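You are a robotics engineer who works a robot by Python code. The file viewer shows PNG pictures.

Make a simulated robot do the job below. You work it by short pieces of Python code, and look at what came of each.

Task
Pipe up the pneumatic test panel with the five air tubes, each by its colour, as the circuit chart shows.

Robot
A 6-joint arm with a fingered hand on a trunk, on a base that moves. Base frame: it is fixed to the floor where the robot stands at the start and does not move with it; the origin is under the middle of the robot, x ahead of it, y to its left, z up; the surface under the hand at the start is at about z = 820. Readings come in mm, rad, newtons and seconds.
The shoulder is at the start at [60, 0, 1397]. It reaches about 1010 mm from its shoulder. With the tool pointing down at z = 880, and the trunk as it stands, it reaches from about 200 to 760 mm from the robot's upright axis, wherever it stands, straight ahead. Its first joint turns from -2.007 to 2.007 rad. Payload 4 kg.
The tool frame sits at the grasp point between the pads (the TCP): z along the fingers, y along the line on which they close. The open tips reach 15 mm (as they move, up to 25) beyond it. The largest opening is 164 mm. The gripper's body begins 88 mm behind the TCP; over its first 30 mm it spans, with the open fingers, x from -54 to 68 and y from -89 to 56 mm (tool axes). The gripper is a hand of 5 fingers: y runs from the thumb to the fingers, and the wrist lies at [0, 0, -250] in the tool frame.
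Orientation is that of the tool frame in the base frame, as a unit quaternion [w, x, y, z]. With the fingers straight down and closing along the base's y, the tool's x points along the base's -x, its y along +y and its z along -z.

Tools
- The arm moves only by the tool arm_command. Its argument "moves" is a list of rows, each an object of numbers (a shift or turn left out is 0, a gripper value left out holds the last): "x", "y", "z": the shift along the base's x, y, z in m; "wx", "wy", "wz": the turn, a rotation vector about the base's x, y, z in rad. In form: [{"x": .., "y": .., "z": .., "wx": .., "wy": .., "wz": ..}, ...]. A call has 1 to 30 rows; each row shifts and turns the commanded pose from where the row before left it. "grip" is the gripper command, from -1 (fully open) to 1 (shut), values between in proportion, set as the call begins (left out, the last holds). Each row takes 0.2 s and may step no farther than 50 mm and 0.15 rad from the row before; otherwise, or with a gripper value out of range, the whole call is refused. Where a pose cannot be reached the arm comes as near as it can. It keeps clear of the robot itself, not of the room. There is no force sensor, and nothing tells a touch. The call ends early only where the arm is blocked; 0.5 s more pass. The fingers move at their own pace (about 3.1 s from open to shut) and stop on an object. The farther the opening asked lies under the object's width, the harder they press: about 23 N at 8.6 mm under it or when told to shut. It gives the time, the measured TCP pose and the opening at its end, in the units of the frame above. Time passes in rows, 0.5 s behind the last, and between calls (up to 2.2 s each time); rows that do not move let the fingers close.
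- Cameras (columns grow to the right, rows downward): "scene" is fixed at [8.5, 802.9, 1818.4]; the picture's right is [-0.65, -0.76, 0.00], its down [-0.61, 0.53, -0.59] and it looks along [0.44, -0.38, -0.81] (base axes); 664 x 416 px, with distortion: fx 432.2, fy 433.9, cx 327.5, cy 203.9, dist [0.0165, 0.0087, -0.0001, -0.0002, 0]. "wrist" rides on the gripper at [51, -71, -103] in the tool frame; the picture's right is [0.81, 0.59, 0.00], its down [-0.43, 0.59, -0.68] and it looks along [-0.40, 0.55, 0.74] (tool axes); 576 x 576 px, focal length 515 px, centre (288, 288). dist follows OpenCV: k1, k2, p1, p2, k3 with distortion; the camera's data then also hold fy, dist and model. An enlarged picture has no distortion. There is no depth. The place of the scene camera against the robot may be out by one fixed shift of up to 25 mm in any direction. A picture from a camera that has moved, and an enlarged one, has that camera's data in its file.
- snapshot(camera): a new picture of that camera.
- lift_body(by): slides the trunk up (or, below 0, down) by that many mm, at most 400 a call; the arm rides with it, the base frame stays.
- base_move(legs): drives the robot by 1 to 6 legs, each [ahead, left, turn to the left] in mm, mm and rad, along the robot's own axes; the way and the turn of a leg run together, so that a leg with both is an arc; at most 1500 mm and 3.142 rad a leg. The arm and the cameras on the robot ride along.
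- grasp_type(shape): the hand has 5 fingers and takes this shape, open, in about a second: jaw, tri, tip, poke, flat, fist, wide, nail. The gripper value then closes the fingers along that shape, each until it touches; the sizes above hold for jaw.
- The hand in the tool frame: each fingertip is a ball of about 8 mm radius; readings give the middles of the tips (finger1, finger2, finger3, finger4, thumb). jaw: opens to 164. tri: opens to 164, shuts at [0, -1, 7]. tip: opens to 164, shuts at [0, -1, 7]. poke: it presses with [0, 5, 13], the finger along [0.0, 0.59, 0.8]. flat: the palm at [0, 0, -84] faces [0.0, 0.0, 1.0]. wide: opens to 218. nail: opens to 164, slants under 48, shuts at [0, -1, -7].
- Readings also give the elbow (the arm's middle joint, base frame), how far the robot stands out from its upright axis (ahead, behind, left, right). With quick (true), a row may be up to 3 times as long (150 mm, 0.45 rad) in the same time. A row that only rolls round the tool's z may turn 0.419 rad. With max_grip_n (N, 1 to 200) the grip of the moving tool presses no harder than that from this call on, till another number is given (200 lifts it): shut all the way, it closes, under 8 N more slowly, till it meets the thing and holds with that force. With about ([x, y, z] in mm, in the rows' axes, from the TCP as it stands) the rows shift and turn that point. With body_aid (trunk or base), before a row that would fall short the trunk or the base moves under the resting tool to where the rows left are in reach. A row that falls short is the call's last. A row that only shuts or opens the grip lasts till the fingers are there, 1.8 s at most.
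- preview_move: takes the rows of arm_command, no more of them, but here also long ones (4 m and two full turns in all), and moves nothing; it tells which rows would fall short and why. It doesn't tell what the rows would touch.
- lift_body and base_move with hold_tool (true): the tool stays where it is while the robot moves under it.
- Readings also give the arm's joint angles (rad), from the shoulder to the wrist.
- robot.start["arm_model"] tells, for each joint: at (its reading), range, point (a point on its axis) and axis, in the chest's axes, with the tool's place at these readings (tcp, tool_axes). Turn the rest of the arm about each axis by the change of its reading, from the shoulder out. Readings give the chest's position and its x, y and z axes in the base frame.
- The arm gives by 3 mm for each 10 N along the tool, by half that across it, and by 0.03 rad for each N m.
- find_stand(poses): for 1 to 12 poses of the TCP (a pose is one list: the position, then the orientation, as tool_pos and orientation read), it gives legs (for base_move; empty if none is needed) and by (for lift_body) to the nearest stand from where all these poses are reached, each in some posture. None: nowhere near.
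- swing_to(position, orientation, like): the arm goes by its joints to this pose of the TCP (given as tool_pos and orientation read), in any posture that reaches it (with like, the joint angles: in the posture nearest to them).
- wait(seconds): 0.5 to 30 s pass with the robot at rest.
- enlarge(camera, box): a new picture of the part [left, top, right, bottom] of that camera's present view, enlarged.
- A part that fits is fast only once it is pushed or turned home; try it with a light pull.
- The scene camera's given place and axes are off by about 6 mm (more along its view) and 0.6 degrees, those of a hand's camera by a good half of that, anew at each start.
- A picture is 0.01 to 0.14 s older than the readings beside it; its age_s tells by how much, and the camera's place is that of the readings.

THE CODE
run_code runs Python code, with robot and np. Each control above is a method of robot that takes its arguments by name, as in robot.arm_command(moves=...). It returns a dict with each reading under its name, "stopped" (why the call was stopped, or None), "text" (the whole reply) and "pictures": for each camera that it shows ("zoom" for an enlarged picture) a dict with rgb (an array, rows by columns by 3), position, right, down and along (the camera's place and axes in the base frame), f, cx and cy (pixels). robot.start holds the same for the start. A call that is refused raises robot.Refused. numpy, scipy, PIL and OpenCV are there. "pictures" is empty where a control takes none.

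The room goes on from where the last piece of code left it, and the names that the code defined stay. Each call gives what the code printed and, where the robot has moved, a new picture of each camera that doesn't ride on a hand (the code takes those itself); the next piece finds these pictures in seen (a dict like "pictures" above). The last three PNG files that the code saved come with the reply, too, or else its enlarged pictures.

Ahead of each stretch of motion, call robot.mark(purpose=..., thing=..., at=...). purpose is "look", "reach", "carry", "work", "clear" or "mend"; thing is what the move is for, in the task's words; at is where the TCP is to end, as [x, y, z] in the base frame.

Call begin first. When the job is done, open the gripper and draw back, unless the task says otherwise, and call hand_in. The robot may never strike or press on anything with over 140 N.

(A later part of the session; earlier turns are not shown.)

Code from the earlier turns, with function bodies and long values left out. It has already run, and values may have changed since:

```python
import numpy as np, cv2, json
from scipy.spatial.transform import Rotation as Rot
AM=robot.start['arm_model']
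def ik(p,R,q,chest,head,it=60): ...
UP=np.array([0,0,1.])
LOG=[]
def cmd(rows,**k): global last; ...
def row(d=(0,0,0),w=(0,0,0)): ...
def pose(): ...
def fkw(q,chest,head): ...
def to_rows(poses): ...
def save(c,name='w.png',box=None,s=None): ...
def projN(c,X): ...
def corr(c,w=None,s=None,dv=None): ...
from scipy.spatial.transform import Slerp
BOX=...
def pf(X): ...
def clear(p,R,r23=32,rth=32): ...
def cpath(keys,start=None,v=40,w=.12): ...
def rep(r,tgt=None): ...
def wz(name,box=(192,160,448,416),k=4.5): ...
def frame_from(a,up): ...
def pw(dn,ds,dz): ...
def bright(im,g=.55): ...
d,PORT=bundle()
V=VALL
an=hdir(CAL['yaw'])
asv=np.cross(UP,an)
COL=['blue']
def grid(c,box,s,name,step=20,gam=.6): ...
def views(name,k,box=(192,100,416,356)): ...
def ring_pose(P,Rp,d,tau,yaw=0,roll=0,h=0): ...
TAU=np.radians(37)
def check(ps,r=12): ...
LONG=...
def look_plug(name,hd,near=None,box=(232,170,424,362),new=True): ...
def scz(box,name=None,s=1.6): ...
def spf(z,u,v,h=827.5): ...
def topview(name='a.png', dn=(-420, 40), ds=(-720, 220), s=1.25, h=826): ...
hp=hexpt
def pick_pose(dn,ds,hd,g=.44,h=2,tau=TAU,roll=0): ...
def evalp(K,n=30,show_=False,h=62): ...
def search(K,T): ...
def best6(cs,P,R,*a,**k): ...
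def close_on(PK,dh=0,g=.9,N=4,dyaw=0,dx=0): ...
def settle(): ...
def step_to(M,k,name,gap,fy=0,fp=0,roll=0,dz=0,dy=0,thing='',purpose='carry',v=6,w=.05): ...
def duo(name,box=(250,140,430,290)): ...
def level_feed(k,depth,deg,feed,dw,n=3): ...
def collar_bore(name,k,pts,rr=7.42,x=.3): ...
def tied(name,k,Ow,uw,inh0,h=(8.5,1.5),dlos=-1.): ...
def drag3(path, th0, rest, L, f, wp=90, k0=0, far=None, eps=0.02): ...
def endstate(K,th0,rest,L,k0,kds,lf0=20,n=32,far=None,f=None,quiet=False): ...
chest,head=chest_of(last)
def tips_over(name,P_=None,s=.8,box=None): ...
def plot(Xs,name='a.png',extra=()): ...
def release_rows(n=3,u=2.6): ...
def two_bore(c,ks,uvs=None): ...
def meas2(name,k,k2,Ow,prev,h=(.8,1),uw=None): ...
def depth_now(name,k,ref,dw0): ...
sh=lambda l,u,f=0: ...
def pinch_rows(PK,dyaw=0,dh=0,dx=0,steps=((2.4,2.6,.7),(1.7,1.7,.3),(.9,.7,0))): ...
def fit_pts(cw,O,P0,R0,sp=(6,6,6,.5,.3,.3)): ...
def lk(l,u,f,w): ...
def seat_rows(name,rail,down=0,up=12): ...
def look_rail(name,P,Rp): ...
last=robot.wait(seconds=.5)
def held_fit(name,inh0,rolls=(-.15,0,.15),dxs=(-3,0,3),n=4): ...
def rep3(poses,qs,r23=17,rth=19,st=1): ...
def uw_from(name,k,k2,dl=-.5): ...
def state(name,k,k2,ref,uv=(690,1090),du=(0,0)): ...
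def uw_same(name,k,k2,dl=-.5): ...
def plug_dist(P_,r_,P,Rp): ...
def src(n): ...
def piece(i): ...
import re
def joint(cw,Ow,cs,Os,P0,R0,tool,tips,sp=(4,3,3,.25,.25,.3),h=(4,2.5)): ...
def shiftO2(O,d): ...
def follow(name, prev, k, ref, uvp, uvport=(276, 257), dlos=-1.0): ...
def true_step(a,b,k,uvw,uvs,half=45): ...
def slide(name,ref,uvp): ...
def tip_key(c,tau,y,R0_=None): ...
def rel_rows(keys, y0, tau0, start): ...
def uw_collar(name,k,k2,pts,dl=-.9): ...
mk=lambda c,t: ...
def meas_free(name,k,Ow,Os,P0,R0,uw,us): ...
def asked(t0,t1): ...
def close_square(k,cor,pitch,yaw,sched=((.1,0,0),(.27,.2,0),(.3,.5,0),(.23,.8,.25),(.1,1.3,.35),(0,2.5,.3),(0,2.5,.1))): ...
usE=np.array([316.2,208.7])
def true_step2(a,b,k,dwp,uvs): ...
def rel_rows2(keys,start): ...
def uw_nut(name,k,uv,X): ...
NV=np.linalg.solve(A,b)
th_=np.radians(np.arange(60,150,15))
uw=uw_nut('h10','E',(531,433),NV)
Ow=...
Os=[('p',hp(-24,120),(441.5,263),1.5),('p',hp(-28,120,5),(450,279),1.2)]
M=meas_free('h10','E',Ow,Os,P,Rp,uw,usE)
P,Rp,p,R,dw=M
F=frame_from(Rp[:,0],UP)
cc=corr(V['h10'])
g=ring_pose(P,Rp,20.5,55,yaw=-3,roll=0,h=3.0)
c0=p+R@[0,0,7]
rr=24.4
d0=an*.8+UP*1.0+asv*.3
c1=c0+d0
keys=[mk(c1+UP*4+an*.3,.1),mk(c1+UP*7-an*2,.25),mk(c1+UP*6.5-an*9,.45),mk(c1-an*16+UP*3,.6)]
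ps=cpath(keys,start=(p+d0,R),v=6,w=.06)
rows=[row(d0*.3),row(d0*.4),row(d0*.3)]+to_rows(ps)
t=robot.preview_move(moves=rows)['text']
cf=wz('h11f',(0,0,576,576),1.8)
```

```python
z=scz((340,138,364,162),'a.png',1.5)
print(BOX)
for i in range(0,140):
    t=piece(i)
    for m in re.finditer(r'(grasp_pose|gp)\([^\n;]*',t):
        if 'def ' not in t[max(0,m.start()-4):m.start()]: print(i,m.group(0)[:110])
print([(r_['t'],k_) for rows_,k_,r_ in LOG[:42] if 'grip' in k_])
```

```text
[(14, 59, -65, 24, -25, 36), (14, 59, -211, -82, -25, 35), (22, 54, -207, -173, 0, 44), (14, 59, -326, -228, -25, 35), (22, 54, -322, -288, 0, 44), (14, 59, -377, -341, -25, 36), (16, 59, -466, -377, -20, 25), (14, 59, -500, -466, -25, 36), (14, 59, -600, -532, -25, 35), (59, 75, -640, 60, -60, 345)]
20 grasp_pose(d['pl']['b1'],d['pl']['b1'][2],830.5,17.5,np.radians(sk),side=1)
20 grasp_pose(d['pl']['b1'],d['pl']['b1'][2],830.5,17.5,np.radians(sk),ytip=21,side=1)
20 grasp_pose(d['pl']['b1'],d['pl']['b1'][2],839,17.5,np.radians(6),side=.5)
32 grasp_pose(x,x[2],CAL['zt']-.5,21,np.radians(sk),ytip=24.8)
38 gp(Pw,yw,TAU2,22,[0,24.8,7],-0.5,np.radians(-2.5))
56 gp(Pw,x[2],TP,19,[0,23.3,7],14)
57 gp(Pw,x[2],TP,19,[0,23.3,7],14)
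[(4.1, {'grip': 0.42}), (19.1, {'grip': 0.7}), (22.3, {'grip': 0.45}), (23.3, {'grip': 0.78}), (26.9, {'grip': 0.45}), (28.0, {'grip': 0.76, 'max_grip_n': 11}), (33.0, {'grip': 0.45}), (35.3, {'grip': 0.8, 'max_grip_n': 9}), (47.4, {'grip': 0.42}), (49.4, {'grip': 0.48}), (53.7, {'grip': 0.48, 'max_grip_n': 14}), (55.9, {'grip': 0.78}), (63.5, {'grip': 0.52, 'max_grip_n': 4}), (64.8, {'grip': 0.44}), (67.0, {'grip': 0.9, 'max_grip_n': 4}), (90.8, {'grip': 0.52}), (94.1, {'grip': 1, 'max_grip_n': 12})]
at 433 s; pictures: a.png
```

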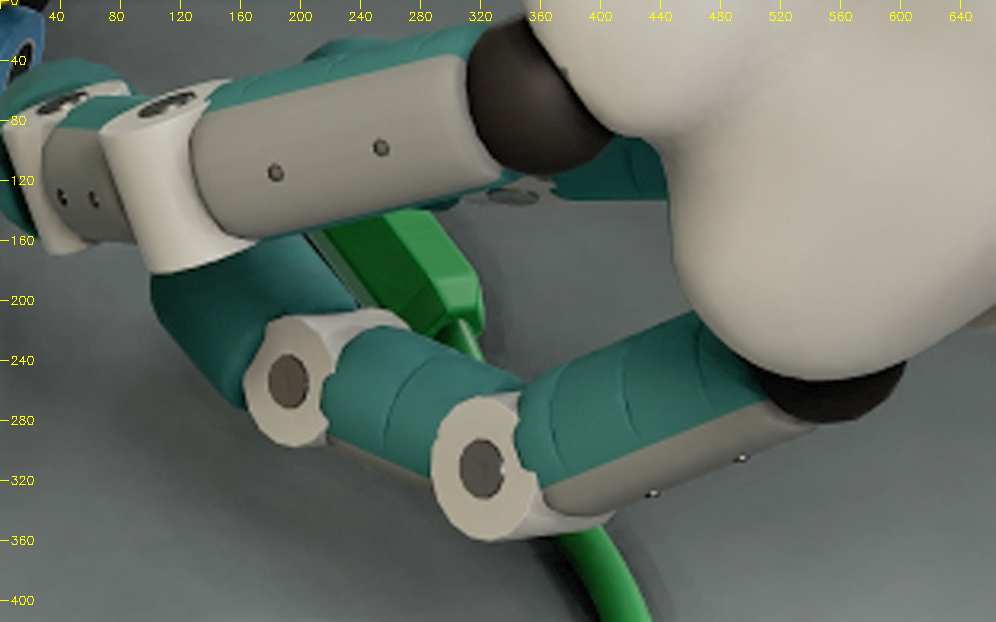

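```python
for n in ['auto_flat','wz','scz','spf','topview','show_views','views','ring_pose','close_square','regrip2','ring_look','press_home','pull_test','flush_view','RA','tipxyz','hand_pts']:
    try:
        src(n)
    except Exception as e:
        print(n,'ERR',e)
print(TAU,BOX)
topview('b.png',ds=(-820,120))
c=robot.snapshot(camera='wrist')['pictures']['wrist']
from PIL import Image
Image.fromarray(c['rgb']).resize((1000,1000),Image.LANCZOS).save('a.png')
```

```text
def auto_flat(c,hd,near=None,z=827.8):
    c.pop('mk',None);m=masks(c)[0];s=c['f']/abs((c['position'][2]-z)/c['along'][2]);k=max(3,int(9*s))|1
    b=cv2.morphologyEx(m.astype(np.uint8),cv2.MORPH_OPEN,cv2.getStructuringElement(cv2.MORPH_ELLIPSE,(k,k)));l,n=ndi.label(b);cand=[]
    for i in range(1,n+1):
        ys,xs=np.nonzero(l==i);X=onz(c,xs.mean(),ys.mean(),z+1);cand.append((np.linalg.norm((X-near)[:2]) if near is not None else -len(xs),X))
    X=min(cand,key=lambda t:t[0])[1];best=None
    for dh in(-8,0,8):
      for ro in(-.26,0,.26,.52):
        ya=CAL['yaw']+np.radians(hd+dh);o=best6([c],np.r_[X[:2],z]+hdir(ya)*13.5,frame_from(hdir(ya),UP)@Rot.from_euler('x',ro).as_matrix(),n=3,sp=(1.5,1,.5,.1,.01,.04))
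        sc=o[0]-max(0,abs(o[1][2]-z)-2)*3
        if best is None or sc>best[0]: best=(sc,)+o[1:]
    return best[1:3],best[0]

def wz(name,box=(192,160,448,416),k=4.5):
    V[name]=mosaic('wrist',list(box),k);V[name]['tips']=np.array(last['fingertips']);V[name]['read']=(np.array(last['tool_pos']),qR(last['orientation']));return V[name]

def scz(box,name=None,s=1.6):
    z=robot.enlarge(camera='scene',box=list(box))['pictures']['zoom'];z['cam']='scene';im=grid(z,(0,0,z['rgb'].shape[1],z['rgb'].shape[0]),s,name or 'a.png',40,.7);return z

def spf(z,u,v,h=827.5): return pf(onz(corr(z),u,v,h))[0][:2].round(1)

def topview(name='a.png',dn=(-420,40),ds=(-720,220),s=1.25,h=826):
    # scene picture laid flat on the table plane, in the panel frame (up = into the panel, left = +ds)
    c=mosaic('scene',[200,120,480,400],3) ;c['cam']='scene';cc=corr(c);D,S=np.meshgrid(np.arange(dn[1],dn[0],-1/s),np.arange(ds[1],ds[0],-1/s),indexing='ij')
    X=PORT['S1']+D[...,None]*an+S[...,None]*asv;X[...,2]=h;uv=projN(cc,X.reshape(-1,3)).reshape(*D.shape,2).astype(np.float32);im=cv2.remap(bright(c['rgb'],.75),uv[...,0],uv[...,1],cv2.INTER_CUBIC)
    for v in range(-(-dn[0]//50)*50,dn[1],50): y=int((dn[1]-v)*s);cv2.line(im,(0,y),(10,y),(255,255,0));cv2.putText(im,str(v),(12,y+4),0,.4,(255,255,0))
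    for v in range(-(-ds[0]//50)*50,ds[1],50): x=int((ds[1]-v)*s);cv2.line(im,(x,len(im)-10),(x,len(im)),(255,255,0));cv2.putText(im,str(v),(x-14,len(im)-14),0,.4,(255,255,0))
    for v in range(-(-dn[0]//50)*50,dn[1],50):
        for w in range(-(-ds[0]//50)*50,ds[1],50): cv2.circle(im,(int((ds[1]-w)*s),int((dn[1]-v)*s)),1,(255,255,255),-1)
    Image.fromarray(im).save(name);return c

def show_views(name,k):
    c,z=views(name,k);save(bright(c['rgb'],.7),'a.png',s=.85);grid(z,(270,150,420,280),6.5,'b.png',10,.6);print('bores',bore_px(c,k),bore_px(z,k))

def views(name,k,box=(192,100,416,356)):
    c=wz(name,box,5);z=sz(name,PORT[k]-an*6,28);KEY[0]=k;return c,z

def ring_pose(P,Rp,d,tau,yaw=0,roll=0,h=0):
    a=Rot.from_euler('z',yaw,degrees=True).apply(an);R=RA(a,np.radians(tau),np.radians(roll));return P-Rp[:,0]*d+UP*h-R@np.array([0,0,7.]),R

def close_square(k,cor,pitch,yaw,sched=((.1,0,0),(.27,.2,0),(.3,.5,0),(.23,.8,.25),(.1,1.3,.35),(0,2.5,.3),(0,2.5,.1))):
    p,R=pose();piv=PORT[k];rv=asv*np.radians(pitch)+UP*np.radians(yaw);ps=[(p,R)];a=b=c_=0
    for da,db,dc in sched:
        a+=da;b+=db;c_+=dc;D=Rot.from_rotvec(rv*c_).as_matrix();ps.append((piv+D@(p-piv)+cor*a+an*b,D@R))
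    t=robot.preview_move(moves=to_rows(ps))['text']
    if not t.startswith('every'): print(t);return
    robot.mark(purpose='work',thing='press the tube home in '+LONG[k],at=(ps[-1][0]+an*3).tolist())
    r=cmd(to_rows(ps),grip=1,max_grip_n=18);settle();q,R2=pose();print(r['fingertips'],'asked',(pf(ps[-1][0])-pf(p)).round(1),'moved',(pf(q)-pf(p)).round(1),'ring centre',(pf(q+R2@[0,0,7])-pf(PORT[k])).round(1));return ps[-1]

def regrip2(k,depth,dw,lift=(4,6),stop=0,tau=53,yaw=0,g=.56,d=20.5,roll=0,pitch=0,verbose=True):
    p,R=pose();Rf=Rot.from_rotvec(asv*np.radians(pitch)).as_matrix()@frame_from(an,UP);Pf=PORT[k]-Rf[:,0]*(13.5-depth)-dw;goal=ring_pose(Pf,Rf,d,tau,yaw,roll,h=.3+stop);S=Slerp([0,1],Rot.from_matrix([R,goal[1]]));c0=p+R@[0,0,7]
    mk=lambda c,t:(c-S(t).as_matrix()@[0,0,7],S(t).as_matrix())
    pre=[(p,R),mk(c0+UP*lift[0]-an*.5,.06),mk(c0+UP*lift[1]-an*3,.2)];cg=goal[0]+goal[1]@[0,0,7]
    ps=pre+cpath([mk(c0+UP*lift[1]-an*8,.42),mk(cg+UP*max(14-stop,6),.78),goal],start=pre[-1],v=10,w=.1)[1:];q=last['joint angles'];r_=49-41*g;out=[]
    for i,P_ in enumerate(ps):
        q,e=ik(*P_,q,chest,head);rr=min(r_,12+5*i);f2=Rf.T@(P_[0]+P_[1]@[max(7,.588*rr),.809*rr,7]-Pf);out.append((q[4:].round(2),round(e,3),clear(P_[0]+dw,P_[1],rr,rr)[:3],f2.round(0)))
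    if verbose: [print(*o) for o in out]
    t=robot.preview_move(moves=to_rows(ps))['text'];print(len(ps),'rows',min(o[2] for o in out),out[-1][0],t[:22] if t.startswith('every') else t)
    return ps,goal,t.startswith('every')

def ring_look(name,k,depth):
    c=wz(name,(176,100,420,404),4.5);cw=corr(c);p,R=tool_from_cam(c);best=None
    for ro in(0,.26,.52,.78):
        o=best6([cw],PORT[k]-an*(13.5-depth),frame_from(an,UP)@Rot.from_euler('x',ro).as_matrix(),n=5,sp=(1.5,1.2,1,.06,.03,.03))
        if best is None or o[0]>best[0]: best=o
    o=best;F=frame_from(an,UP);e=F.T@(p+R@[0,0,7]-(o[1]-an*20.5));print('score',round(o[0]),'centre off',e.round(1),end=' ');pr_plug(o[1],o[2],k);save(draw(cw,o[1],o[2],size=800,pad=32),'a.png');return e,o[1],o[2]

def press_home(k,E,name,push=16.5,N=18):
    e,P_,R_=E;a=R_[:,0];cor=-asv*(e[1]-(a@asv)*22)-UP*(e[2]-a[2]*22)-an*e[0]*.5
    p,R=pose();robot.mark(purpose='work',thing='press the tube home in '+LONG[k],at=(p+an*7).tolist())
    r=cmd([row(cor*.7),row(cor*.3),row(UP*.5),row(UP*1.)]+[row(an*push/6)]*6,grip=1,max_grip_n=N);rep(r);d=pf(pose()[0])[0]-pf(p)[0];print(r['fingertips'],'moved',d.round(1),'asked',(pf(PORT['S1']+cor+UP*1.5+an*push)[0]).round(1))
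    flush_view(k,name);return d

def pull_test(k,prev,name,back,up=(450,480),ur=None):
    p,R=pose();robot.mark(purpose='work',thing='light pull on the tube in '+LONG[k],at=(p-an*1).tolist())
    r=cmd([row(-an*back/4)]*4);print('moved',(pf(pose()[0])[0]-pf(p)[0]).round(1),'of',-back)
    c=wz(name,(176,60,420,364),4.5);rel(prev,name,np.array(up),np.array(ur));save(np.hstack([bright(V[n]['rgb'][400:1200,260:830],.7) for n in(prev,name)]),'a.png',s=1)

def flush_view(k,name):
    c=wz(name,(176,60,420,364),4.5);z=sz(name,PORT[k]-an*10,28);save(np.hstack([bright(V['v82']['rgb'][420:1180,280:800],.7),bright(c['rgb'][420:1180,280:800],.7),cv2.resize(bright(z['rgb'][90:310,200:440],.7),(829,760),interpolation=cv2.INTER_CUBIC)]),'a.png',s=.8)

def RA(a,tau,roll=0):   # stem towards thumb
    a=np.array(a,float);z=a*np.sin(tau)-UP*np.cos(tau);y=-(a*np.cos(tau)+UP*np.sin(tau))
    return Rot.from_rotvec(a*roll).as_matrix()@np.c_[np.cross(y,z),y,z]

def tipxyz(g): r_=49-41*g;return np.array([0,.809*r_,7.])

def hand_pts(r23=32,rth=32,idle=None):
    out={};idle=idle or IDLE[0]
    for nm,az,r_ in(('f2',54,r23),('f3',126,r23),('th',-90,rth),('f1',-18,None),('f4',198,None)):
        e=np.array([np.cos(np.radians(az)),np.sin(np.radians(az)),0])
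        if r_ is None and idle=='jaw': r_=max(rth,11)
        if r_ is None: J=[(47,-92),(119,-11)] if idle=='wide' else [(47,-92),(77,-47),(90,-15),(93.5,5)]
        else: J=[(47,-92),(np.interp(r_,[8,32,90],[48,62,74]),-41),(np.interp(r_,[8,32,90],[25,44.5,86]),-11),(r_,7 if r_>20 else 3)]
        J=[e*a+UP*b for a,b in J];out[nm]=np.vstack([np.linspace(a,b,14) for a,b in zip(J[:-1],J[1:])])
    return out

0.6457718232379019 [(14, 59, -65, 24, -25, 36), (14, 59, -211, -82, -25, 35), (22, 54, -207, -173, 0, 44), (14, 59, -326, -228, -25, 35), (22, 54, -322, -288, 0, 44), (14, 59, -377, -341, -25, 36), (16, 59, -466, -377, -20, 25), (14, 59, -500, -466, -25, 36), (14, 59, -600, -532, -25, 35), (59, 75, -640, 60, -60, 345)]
at 433 s; pictures: b.png, a.png
```

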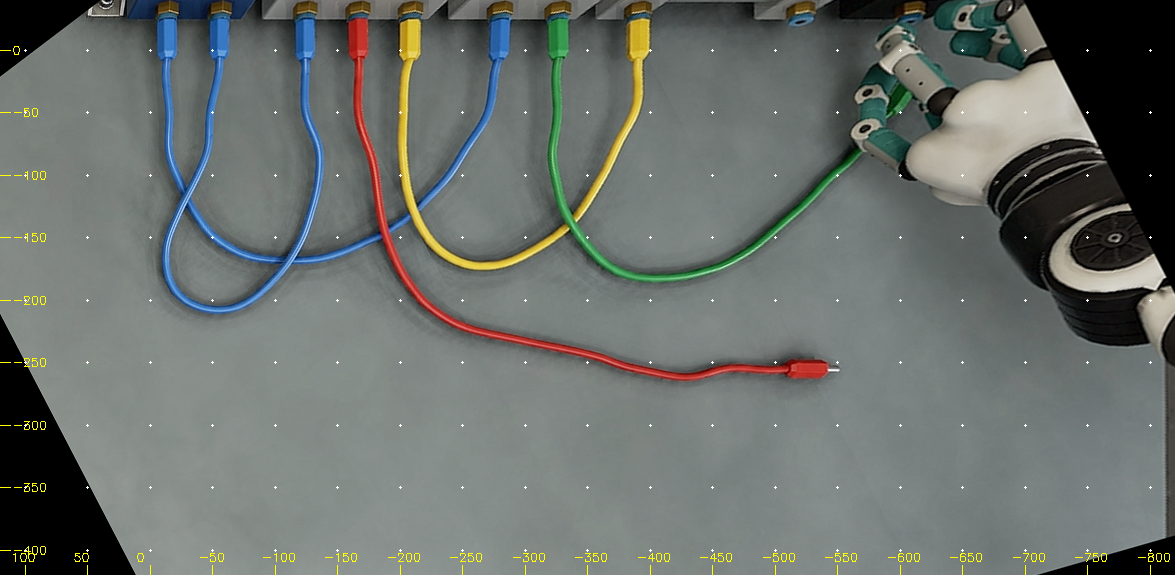

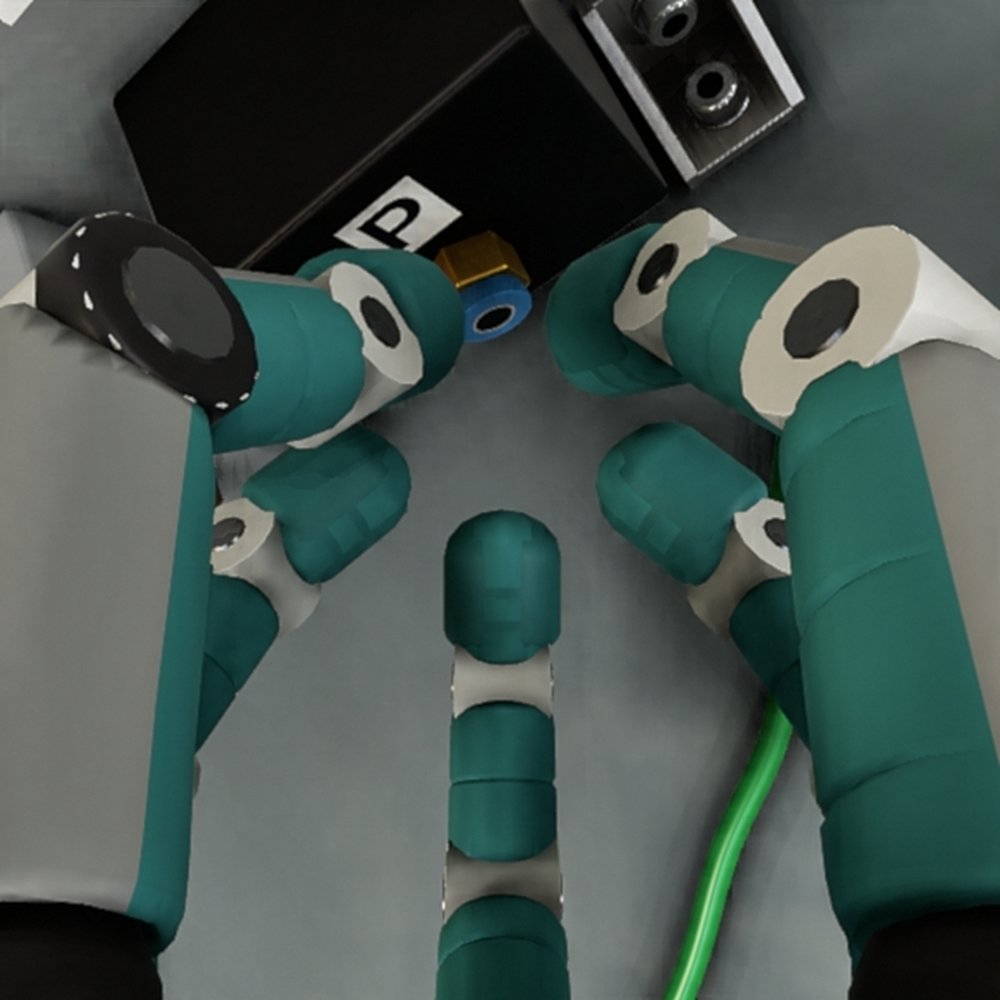

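```python
z=scz((336,132,368,168),'a.png',1.6)
print(np.round(last['joint angles'],2), last['fingertips'], pf(pose()[0]))
for h in(23,1):
  for hd in(-25,-35,-45):
    k_=pick_pose(-55,-590,hd,h=h);q,e=ik(*k_,last['joint angles'],chest,head);print(h,hd,q[4:].round(2),round(e,4),clear(*k_,31,31))
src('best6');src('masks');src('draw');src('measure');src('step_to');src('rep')
```

```text
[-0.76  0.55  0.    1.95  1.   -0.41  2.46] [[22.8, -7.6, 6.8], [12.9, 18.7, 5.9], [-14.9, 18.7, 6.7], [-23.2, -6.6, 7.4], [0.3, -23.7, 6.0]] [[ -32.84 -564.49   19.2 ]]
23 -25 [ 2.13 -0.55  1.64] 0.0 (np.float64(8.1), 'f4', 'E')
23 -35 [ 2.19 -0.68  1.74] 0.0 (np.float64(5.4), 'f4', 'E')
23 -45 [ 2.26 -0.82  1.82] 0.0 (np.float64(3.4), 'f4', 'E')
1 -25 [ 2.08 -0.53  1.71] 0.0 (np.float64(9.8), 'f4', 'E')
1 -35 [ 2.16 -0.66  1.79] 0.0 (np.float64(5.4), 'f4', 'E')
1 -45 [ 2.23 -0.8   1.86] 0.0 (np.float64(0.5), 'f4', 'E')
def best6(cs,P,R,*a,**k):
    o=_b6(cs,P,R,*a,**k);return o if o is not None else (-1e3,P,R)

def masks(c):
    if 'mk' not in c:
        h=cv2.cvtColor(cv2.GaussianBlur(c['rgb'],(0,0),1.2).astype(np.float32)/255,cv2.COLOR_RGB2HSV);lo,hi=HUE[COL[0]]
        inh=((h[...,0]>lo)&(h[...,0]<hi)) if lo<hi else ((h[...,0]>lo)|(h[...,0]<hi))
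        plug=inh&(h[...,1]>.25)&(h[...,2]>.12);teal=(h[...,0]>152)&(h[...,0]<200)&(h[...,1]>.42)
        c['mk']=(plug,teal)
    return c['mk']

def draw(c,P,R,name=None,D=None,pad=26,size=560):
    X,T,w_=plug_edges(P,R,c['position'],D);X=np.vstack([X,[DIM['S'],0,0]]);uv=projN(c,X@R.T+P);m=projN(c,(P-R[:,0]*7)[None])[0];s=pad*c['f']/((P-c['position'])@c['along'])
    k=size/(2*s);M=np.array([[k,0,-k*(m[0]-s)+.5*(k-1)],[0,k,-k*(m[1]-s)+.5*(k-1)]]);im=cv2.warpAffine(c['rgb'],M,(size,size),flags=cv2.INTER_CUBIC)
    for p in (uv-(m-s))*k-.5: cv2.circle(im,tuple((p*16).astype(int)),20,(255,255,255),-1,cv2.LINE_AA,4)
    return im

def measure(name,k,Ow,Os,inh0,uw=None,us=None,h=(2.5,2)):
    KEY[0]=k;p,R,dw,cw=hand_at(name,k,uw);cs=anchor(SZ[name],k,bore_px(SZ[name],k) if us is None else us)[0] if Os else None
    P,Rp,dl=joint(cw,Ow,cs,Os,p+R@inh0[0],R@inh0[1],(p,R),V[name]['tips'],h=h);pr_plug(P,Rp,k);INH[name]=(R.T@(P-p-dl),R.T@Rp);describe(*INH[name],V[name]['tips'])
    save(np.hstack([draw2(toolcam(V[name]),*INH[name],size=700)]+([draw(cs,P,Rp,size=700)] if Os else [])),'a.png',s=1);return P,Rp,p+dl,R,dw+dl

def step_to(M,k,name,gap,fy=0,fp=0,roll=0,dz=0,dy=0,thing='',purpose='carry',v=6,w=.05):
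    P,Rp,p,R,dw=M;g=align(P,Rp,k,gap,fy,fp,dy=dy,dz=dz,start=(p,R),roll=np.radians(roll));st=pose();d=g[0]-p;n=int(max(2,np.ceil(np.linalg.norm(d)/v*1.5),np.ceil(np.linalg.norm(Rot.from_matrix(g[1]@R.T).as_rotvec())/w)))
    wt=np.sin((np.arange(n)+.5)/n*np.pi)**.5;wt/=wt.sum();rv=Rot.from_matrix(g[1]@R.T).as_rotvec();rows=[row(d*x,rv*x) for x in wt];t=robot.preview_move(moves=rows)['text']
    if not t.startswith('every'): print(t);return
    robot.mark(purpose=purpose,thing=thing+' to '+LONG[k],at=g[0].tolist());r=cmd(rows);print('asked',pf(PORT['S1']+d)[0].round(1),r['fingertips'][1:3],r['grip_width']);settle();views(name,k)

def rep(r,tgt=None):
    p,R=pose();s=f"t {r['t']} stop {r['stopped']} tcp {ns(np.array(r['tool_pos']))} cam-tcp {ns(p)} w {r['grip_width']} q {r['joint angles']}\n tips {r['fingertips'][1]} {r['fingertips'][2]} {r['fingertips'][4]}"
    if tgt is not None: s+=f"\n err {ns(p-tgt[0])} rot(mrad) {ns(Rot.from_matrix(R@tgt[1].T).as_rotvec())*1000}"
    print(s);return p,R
at 433 s; pictures: a.png
```

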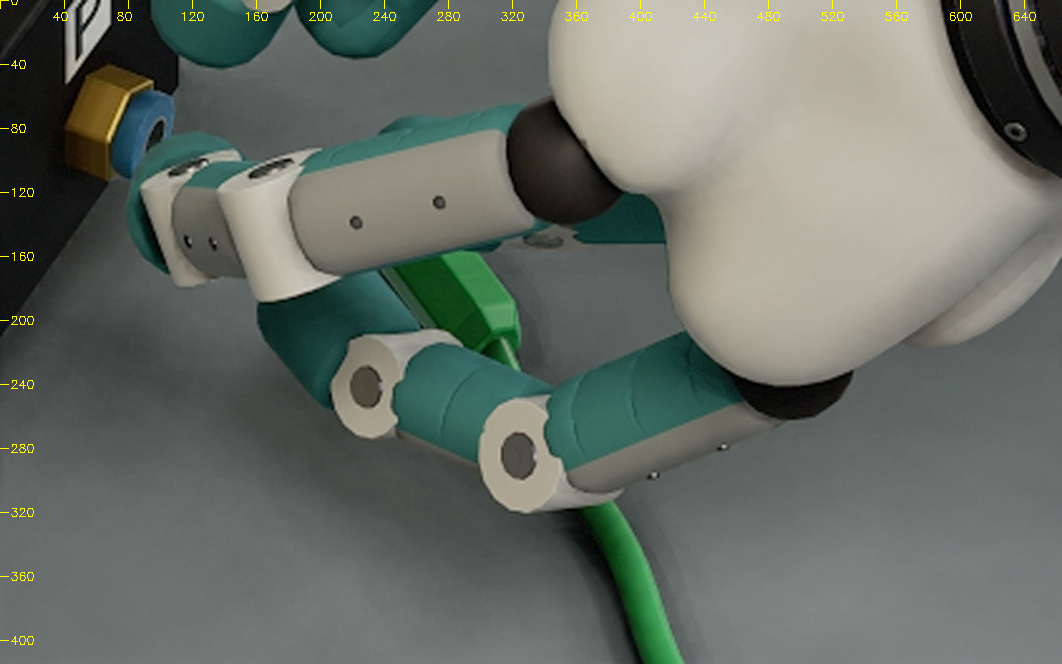

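```python
A=spf(z,311,213);B=spf(z,262,162);C=spf(z,375,312,824.3);print(A,B,C,np.degrees(np.arctan2((B-A)[1],(B-A)[0])))
hd=-35;d_=np.array([np.cos(np.radians(hd)),np.sin(np.radians(hd))]);m_=A-d_*6
goal=pick_pose(m_[0],m_[1],hd+4,h=23);p,R=pose()
S=Slerp([0,1],Rot.from_matrix([R,goal[1]]))
mid=(p-an*16-asv*6+UP*-3,S(.45).as_matrix())
ps=cpath([mid,goal],v=14,w=.1);check(ps,r=28);print(pf(goal[0]),[clear(*P_,28,28) for P_ in ps])
```

```text
[ -49.8 -591.3] [ -30.3 -601.8] [ -78.7 -570.3] -28.300755766006382
9 rows; j5 [np.float64(1.02), np.float64(1.53), np.float64(2.05)] j6 [np.float64(-0.4), np.float64(-0.45), np.float64(-0.58)] end [-0.78  0.66  1.68  2.17 -0.63  1.7 ] err 0.0001 min clear (np.float64(8.4), 'f4', 'E')
every row is in reach

[[ -41.18 -595.99   -5.45]] [(np.float64(14.9), 'th', 'box8'), (np.float64(17.9), 'th', 'box8'), (np.float64(22.3), 'th', 'E'), (np.float64(24.4), 'th', 'E'), (np.float64(23.6), 'f4', 'E'), (np.float64(19.6), 'f4', 'E'), (np.float64(15.0), 'f4', 'E'), (np.float64(10.8), 'f4', 'E'), (np.float64(8.4), 'f4', 'E')]
at 433 s; pictures: scene
```

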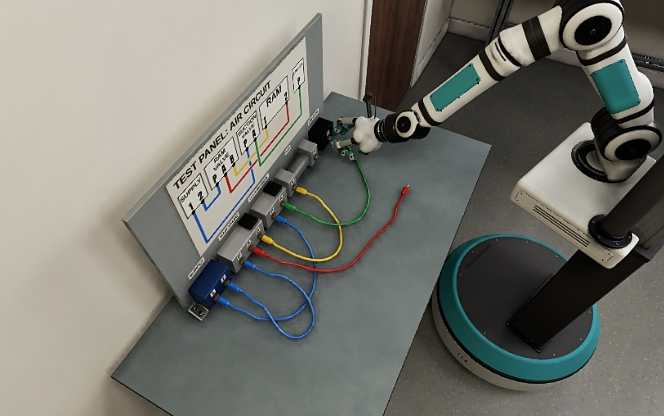

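```python
robot.mark(purpose='mend',thing='pick up the fallen green tube end again',at=goal[0].tolist())
r=cmd(to_rows(ps),grip=.44,max_grip_n=4);rep(r,goal);settle()
COL[0]='green'
PK=look_plug('g30',-30,near=pw(-38,-598,-48.5),box=(192,110,424,362))
save(bright(V['g30']['rgb'],.75),'b.png',s=.8)
```

```text
t 434.8 stop None tcp [ 675.28 -107.48  870.8 ] cam-tcp [ 675.41 -107.95  870.84] w 46.6 q [-0.778, 0.651, 0.0, 1.688, 2.164, -0.632, 1.714]
 tips [18.0, 25.3, 6.3] [-17.7, 24.8, 6.2] [-0.3, -30.7, 5.7]
 err [-0.67  1.56 -0.12] rot(mrad) [ 1.01  1.55 -3.06]
score 91 pinch place pf [ -44.5 -594.   -47.8] heading,pitch,roll [-34.8  -0.3  19.2]
 tips rel. to pinch place (fwd,left,up) [[-12.9, -17.9, 22.0], [-14.8, 17.8, 22.4]] hand yaw off 3.6
at 435 s; pictures: scene, a.png, b.png
```

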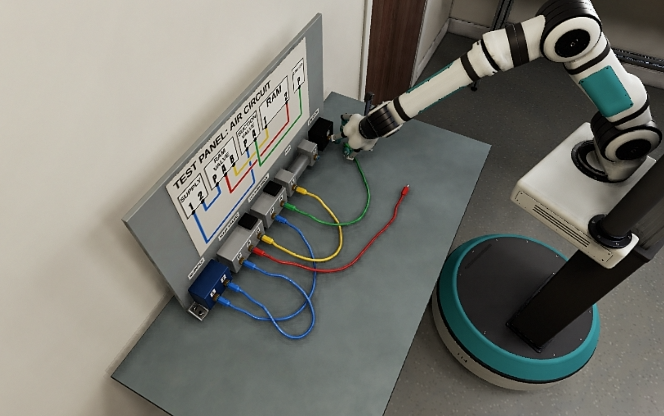

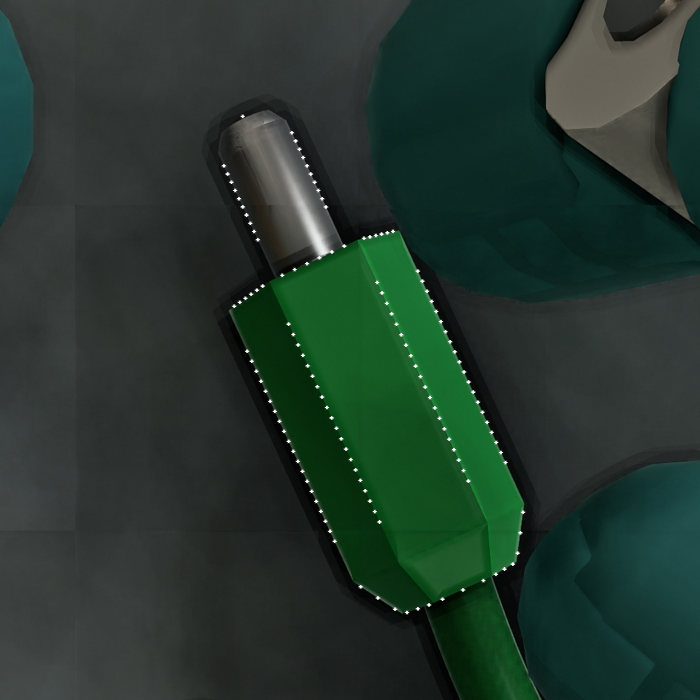

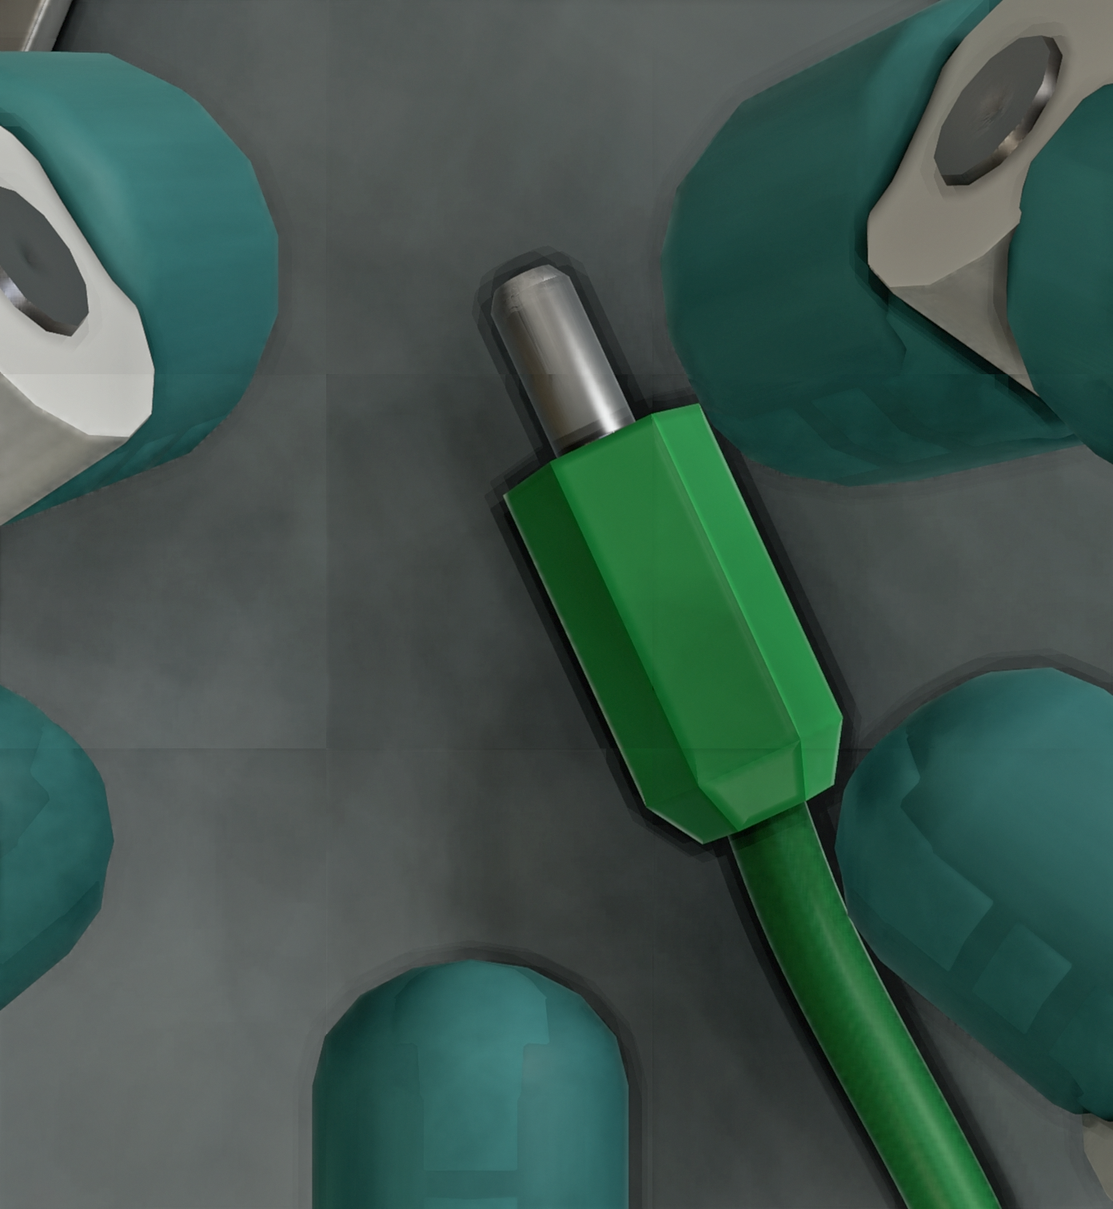

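```python
def back_pk(PK,b=14.5,dz=0):
    P,Rp,off,F,m,hd=PK;mm=pf(pw(*m)-F[:,0]*b+UP*dz)[0];return (P,Rp,off+np.array([b,0,-dz]),F,mm,hd)
PT=back_pk(PK,14.5,-.6);m=PT[4]
goal=pick_pose(m[0],m[1],PT[5]+2,h=1.2+m[2]+49.1);mid=(goal[0]+UP*10,goal[1])
ps=cpath([mid,goal],v=9,w=.06);ok=check(ps,r=31)
if ok:
    robot.mark(purpose='mend',thing='pick up the fallen green tube end again',at=goal[0].tolist());r=cmd(to_rows(ps));rep(r,goal);settle()
    PK=look_plug('g31',-35,near=pw(-38,-598,-48.5),box=(192,110,424,362));save(bright(V['g31']['rgb'],.75),'b.png',s=.8)
```

```text
Traceback (most recent call last):
  File "code468", line 6, in <module>
    ps=cpath([mid,goal],v=9,w=.06);ok=check(ps,r=31)
                                      ~~~~~^^^^^^^^^
  File "code124", line 6, in check
    for P_ in ps: q,e=ik(*P_,q,chest,head);o.append((q[IDX].copy(),e,clear(*P_,max(r,15),r)))
                      ~~^^^^^^^^^^^^^^^^^^
  File "code7", line 18, in ik
    pp,RR,pts,axs=fk(q,True)
                  ~~^^^^^^^^
  File "code7", line 8, in fk
    pts.append(R@PT[i]+t);axs.append(R@AX[i])
               ~^~~~~~
ValueError: matmul: Input operand 1 does not have enough dimensions (has 0, gufunc core with signature (n?,k),(k,m?)->(n?,m?) requires 1)
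at 435 s; pictures: none, as the robot has not moved
```

```python
PKT=PT
PT=np.array(AM['point'])
pp,RR=fkw(np.array(last['joint angles']),chest,head);print(pp,last['tool_pos'])
import types,dis
mine={'A','B','C','z','hd','S','mid','m','goal','ps','p','R','q','e','k_','c','t','i','ln','n','d_','m_','h','r','ok','re'}
def gl(code):
    s={ins.argval for ins in dis.get_instructions(code) if ins.opname=='LOAD_GLOBAL'}
    for k__ in code.co_consts:
        if isinstance(k__,types.CodeType): s|=gl(k__)
    return s
USED=set()
for nm_,f__ in list(globals().items()):
    if isinstance(f__,types.FunctionType) and f__.__globals__ is globals():
        g__=gl(f__.__code__);USED|=g__
        if g__&mine: print(nm_,g__&mine)
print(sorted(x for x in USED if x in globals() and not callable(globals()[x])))
```

```text
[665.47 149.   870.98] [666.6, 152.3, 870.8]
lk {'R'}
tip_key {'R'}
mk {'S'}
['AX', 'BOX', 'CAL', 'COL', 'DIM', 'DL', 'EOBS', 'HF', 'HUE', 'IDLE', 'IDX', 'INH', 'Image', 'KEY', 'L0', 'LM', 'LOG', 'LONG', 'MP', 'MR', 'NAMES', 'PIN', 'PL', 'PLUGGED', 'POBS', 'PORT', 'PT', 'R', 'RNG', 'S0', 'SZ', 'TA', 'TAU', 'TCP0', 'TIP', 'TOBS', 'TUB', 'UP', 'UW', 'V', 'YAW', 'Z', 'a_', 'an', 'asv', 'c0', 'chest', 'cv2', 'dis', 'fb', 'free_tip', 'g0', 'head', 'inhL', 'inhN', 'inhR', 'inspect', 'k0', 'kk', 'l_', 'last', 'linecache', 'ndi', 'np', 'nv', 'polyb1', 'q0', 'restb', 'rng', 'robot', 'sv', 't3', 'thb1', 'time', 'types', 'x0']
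at 435 s; pictures: none, as the robot has not moved
```

```python
m=PKT[4]
goal=pick_pose(m[0],m[1],PKT[5]+2,h=1.2+m[2]+49.1);mid=(goal[0]+UP*10,goal[1])
ps=cpath([mid,goal],v=9,w=.06);ok=check(ps,r=31)
if ok:
    robot.mark(purpose='mend',thing='pick up the fallen green tube end again',at=goal[0].tolist());r=cmd(to_rows(ps));rep(r,goal);settle()
    PK=look_plug('g31',-35,near=pw(-38,-598,-48.5),box=(192,110,424,362));save(bright(V['g31']['rgb'],.75),'b.png',s=.8)
```

```text
6 rows; j5 [np.float64(2.18), np.float64(2.16)] j6 [np.float64(-0.64), np.float64(-0.65)] end [-0.79  0.7   1.66  2.14 -0.64  1.77] err 0.0001 min clear (np.float64(7.0), 'f4', 'E')
every row is in reach

t 436.0 stop None tcp [ 674.72 -107.26  848.7 ] cam-tcp [ 675.99 -107.94  849.11] w 46.6 q [-0.785, 0.695, 0.0, 1.676, 2.119, -0.635, 1.792]
 tips [18.0, 25.3, 6.3] [-17.7, 24.8, 6.2] [-0.3, -30.7, 5.7]
 err [ 1.82 -0.15 -0.78] rot(mrad) [-5.4  -5.27  4.78]
score 89 pinch place pf [ -43.8 -594.3  -48.9] heading,pitch,roll [-34.7  -0.4  19.2]
 tips rel. to pinch place (fwd,left,up) [[-13.4, -17.4, 1.3], [-14.5, 18.3, 1.6]] hand yaw off 2.3
at 436 s; pictures: scene, a.png, b.png
```

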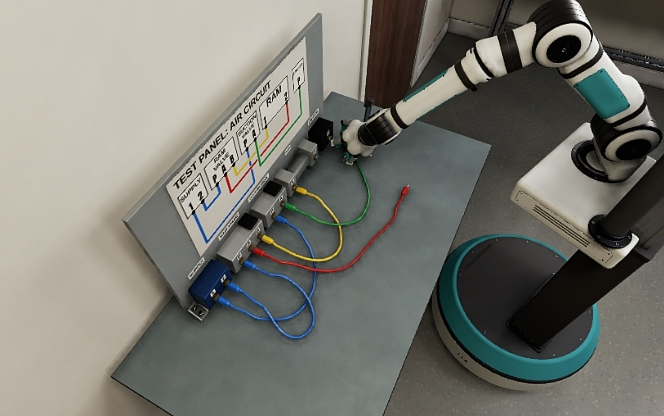

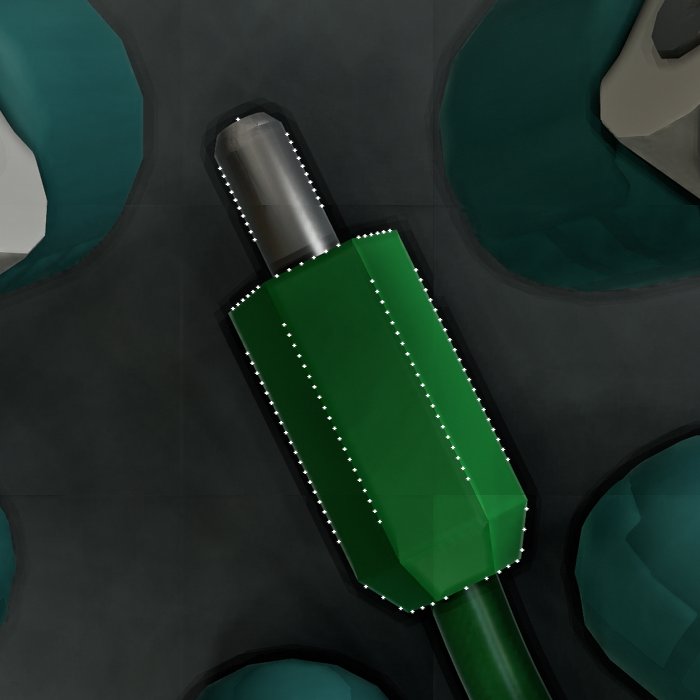

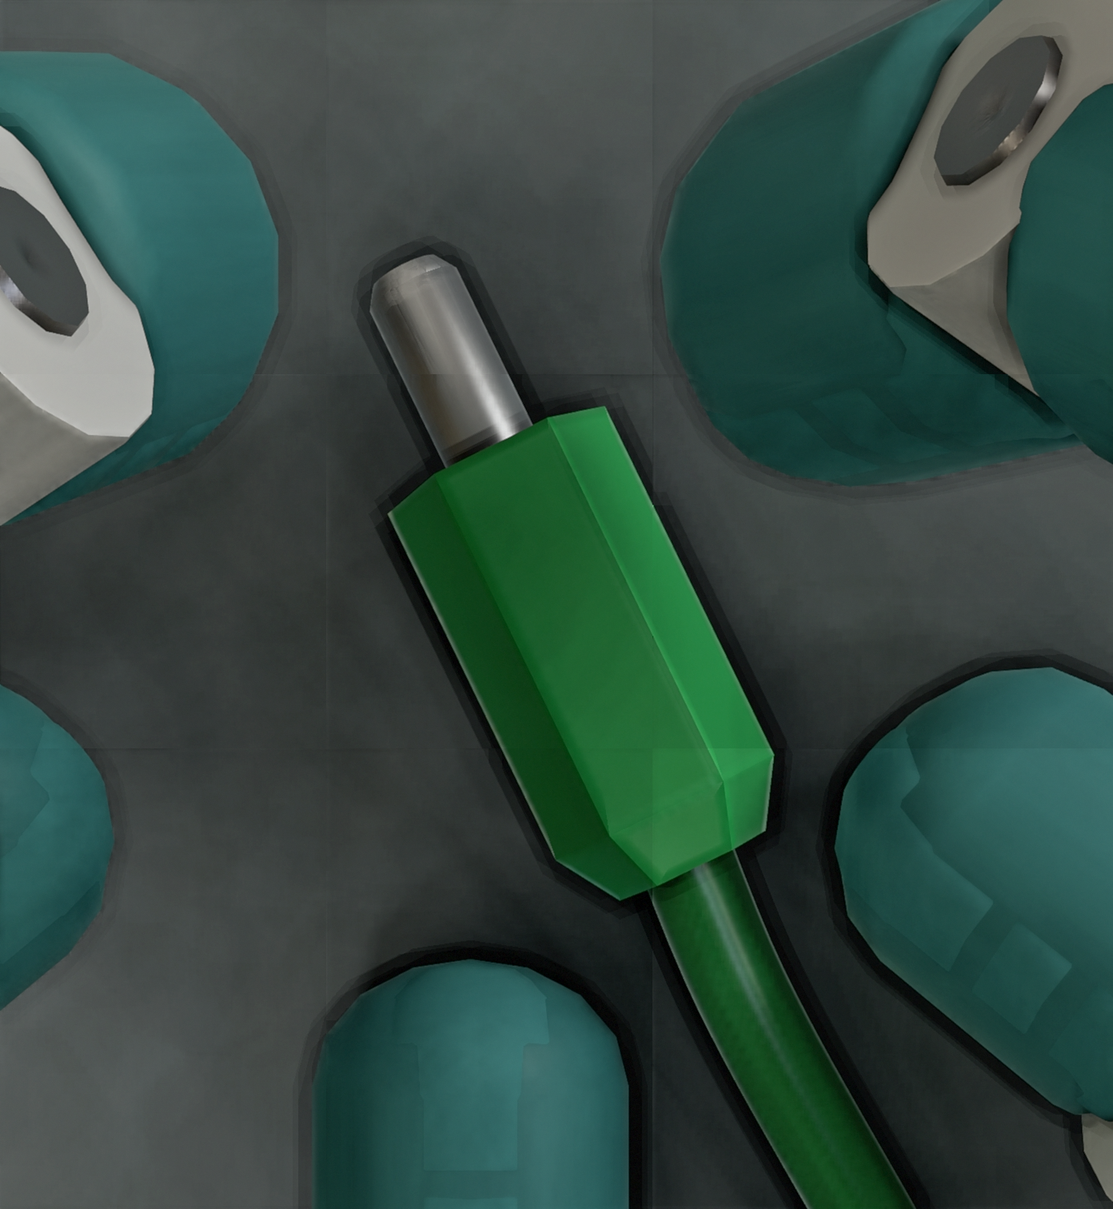

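```python
for i_,(rows_,k__,r_) in enumerate(LOG):
    if len(rows_)==5 and 'grip' in k__ and k__['grip']>=.8 and rows_[0].get('z',0)<-.002:
        print(i_,k__,'sum z %.1f'%(1000*sum(x.get('z',0) for x in rows_)),'moved z %.1f'%(r_['tool_pos'][2]-LOG[i_-1][2]['tool_pos'][2]),r_['fingertips'])
        for j_ in range(1,4):
            if i_+j_<len(LOG): print('     ',len(LOG[i_+j_][0]),LOG[i_+j_][1],LOG[i_+j_][2]['t'],LOG[i_+j_][2]['fingertips'][1:3])
```

```text
28 {'grip': 0.9, 'max_grip_n': 4} sum z -8.1 moved z -8.0 [[10.2, -2.6, 5.0], [12.5, 10.3, 6.7], [-12.0, 9.2, 7.1], [-12.3, -4.2, 3.4], [0.2, -11.1, 5.3]]
      4 {} 68.2 [[12.5, 10.3, 6.7], [-12.0, 9.2, 7.1]]
      15 {} 71.5 [[11.1, 9.3, 5.8], [-11.1, 10.0, 7.6]]
      7 {} 82.9 [[11.1, 9.3, 5.8], [-11.1, 10.0, 7.6]]
51 {'grip': 0.9, 'max_grip_n': 4} sum z -8.0 moved z -7.1 [[10.0, -2.8, 4.6], [12.2, 10.8, 7.2], [-12.7, 10.3, 6.0], [-9.6, -3.1, 4.9], [-0.3, -10.5, 4.7]]
      16 {} 116.3 [[12.2, 10.8, 7.2], [-12.0, 9.9, 7.8]]
      4 {} 117.4 [[12.2, 10.8, 7.2], [-12.0, 9.9, 7.8]]
      4 {} 118.6 [[12.2, 10.8, 7.2], [-12.0, 9.9, 7.8]]
61 {'grip': 0.9, 'max_grip_n': 4} sum z -8.6 moved z -7.2 [[9.9, -2.9, 5.1], [12.8, 10.1, 6.4], [-12.5, 8.7, 7.3], [-11.1, -4.0, 5.7], [0.3, -10.7, 6.7]]
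      4 {'max_grip_n': 7} 134.2 [[11.6, 8.6, 6.1], [-12.5, 8.7, 7.3]]
      25 {} 139.8 [[9.6, 10.3, 8.4], [-10.1, 11.0, 7.9]]
      6 {} 141.5 [[10.0, 9.8, 7.5], [-10.6, 9.7, 7.3]]
69 {'grip': 0.9, 'max_grip_n': 4} sum z -9.3 moved z -7.9 [[10.1, -3.5, 4.9], [13.4, 11.1, 6.7], [-12.3, 10.7, 7.3], [-11.1, -2.9, 5.2], [0.2, -10.8, 5.1]]
      16 {} 155.7 [[11.4, 10.6, 6.6], [-9.6, 10.4, 6.8]]
      6 {} 157.2 [[11.4, 10.6, 6.6], [-9.6, 10.4, 6.8]]
      2 {} 158.0 [[11.4, 10.6, 6.6], [-9.6, 10.4, 6.8]]
82 {'grip': 0.9, 'max_grip_n': 4} sum z -10.2 moved z -11.6 [[11.1, -4.2, 3.7], [11.9, 9.6, 6.5], [-12.8, 9.9, 5.4], [-10.8, -3.1, 3.9], [-0.6, -11.8, 5.0]]
      16 {} 179.4 [[11.9, 9.6, 6.5], [-12.8, 9.9, 5.4]]
      4 {} 180.3 [[11.9, 9.6, 6.5], [-12.8, 9.9, 5.4]]
      2 {} 182.8 [[11.9, 9.6, 6.5], [-12.8, 9.9, 5.4]]
92 {'grip': 0.9, 'max_grip_n': 4} sum z -10.6 moved z -10.1 [[10.1, -4.4, 3.9], [13.3, 10.0, 5.8], [-11.3, 9.6, 5.7], [-10.3, -3.7, 4.2], [-0.1, -12.8, 4.5]]
      17 {} 211.4 [[7.1, 10.5, 7.4], [-7.0, 10.4, 6.4]]
      12 {'grip': 0.44, 'max_grip_n': 4} 214.9 [[17.5, 24.5, 6.6], [-18.2, 25.0, 6.0]]
      14 {} 218.2 [[18.0, 25.4, 6.1], [-18.2, 25.0, 6.0]]
97 {'grip': 0.9, 'max_grip_n': 4} sum z -8.4 moved z -8.0 [[9.9, -3.4, 4.9], [13.3, 9.6, 6.9], [-11.9, 10.2, 7.3], [-10.1, -2.5, 5.0], [-0.3, -12.1, 4.9]]
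      12 {} 224.0 [[12.6, 9.5, 5.6], [-11.9, 10.2, 7.3]]
      9 {} 226.2 [[10.7, 9.5, 6.3], [-11.2, 9.7, 6.8]]
      3 {} 227.1 [[10.7, 9.5, 6.3], [-11.2, 9.7, 6.8]]
108 {'grip': 0.9, 'max_grip_n': 4} sum z -10.9 moved z -10.0 [[9.8, -3.3, 4.8], [12.3, 9.3, 6.3], [-12.6, 9.0, 5.8], [-11.1, -4.0, 4.8], [-0.7, -12.2, 4.7]]
      10 {} 241.4 [[11.8, 9.4, 6.7], [-12.6, 9.0, 5.8]]
      5 {} 242.7 [[11.8, 9.4, 6.7], [-12.6, 9.0, 5.8]]
      29 {'grip': 0.44, 'max_grip_n': 4} 248.8 [[18.7, 25.3, 7.0], [-18.1, 24.4, 6.2]]
114 {'grip': 0.9, 'max_grip_n': 4} sum z -8.3 moved z -6.4 [[10.4, -2.9, 5.3], [13.4, 10.4, 6.6], [-13.4, 10.4, 7.5], [-9.7, -3.5, 5.9], [-0.4, -11.5, 4.5]]
      19 {} 257.6 [[13.4, 10.4, 6.6], [-13.4, 10.4, 7.5]]
      3 {} 258.4 [[13.4, 10.4, 6.6], [-13.4, 10.4, 7.5]]
      2 {} 259.3 [[13.4, 10.4, 6.6], [-13.4, 10.4, 7.5]]
133 {'grip': 0.9, 'max_grip_n': 4} sum z -9.6 moved z -9.3 [[10.7, -4.4, 5.2], [12.9, 8.8, 5.4], [-12.4, 9.5, 6.9], [-10.6, -4.1, 3.7], [-0.2, -12.2, 5.0]]
      8 {} 289.9 [[13.0, 7.9, 6.7], [-12.8, 7.7, 6.6]]
      2 {'grip': 0.68, 'max_grip_n': 4} 290.8 [[13.7, 9.0, 5.9], [-13.8, 9.7, 6.8]]
      4 {'grip': 0.55, 'max_grip_n': 4} 293.3 [[15.4, 21.8, 6.9], [-16.2, 22.4, 6.5]]
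155 {'grip': 0.9, 'max_grip_n': 4} sum z -10.3 moved z -9.8 [[11.0, -4.5, 3.9], [13.5, 10.1, 5.5], [-12.7, 9.3, 7.2], [-8.8, -2.4, 5.8], [0.0, -11.6, 6.3]]
      22 {} 359.2 [[10.7, 8.6, 7.1], [-11.8, 10.2, 6.8]]
      3 {} 360.7 [[10.7, 8.6, 7.1], [-10.9, 9.4, 7.0]]
      2 {} 361.4 [[10.7, 8.6, 7.1], [-10.9, 9.4, 7.0]]
173 {'grip': 0.9, 'max_grip_n': 4} sum z -11.0 moved z -11.4 [[10.3, -4.3, 4.2], [13.1, 9.3, 5.7], [-12.8, 8.6, 7.2], [-11.1, -4.1, 4.5], [-0.3, -13.0, 5.0]]
      19 {} 389.5 [[11.8, 9.7, 7.1], [-10.4, 8.5, 7.1]]
      3 {} 390.5 [[11.8, 9.7, 7.1], [-10.4, 8.5, 7.1]]
      2 {} 391.5 [[11.8, 9.7, 7.1], [-10.4, 8.5, 7.1]]
188 {'grip': 0.9, 'max_grip_n': 4} sum z -10.8 moved z -9.7 [[10.3, -4.1, 5.6], [12.9, 8.3, 5.8], [-13.0, 8.3, 6.2], [-11.6, -4.2, 4.9], [-0.2, -12.3, 4.8]]
      20 {} 420.7 [[12.7, 9.9, 6.9], [-12.0, 9.5, 5.9]]
      4 {} 422.4 [[10.5, 9.0, 6.7], [-11.1, 9.0, 5.4]]
      3 {} 423.9 [[10.5, 9.0, 6.7], [-11.1, 9.0, 5.4]]
at 436 s; pictures: none, as the robot has not moved
```

```python
def close_tube(PK,xt=-34.5,ht=0,g=.9,N=4):
    off,F=PK[2],PK[3];a,l=F[:,0],F[:,1];dy=25.05-.809*(49-41*g)
    back=(-21+off[0])+dy*np.cos(TAU)-xt;down=off[2]+dy*np.sin(TAU)-ht;print('back %.1f down %.1f'%(back,down))
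    wb=np.array([.34,.3,.19,.11,.06]);wd=np.array([.3,.27,.2,.14,.09]);wl=np.array([.7,.3,0,0,0])
    r=cmd([row(-a*back*b-l*off[1]*c-UP*down*d) for b,c,d in zip(wb,wl,wd)],grip=g,max_grip_n=N);rep(r);print(r['fingertips']);return r
robot.mark(purpose='mend',thing='pick up the fallen green tube end again',at=(pose()[0]-PK[3][:,0]*11-UP*10).tolist())
r=close_tube(PK,-34.5,0.2);settle()
c=wz('g32',(192,110,424,362),5);save(bright(c['rgb'],.75),'b.png',s=.8)
z=scz((336,134,372,170),'a.png',1.5)
```

```text
back 11.7 down 10.4
t 437.4 stop None tcp [ 664.26 -100.57  840.  ] cam-tcp [ 664.34 -102.68  839.67] w 14.6 q [-0.803, 0.7, 0.0, 1.703, 2.086, -0.63, 1.848]
 tips [10.4, 10.2, 5.1] [-8.8, 10.6, 5.3] [-0.4, -13.1, 5.2]
[[10.7, -3.5, 5.0], [10.4, 10.2, 5.1], [-8.8, 10.6, 5.3], [-12.0, -3.7, 4.9], [-0.4, -13.1, 5.2]]
at 437 s; pictures: scene, b.png, a.png
```

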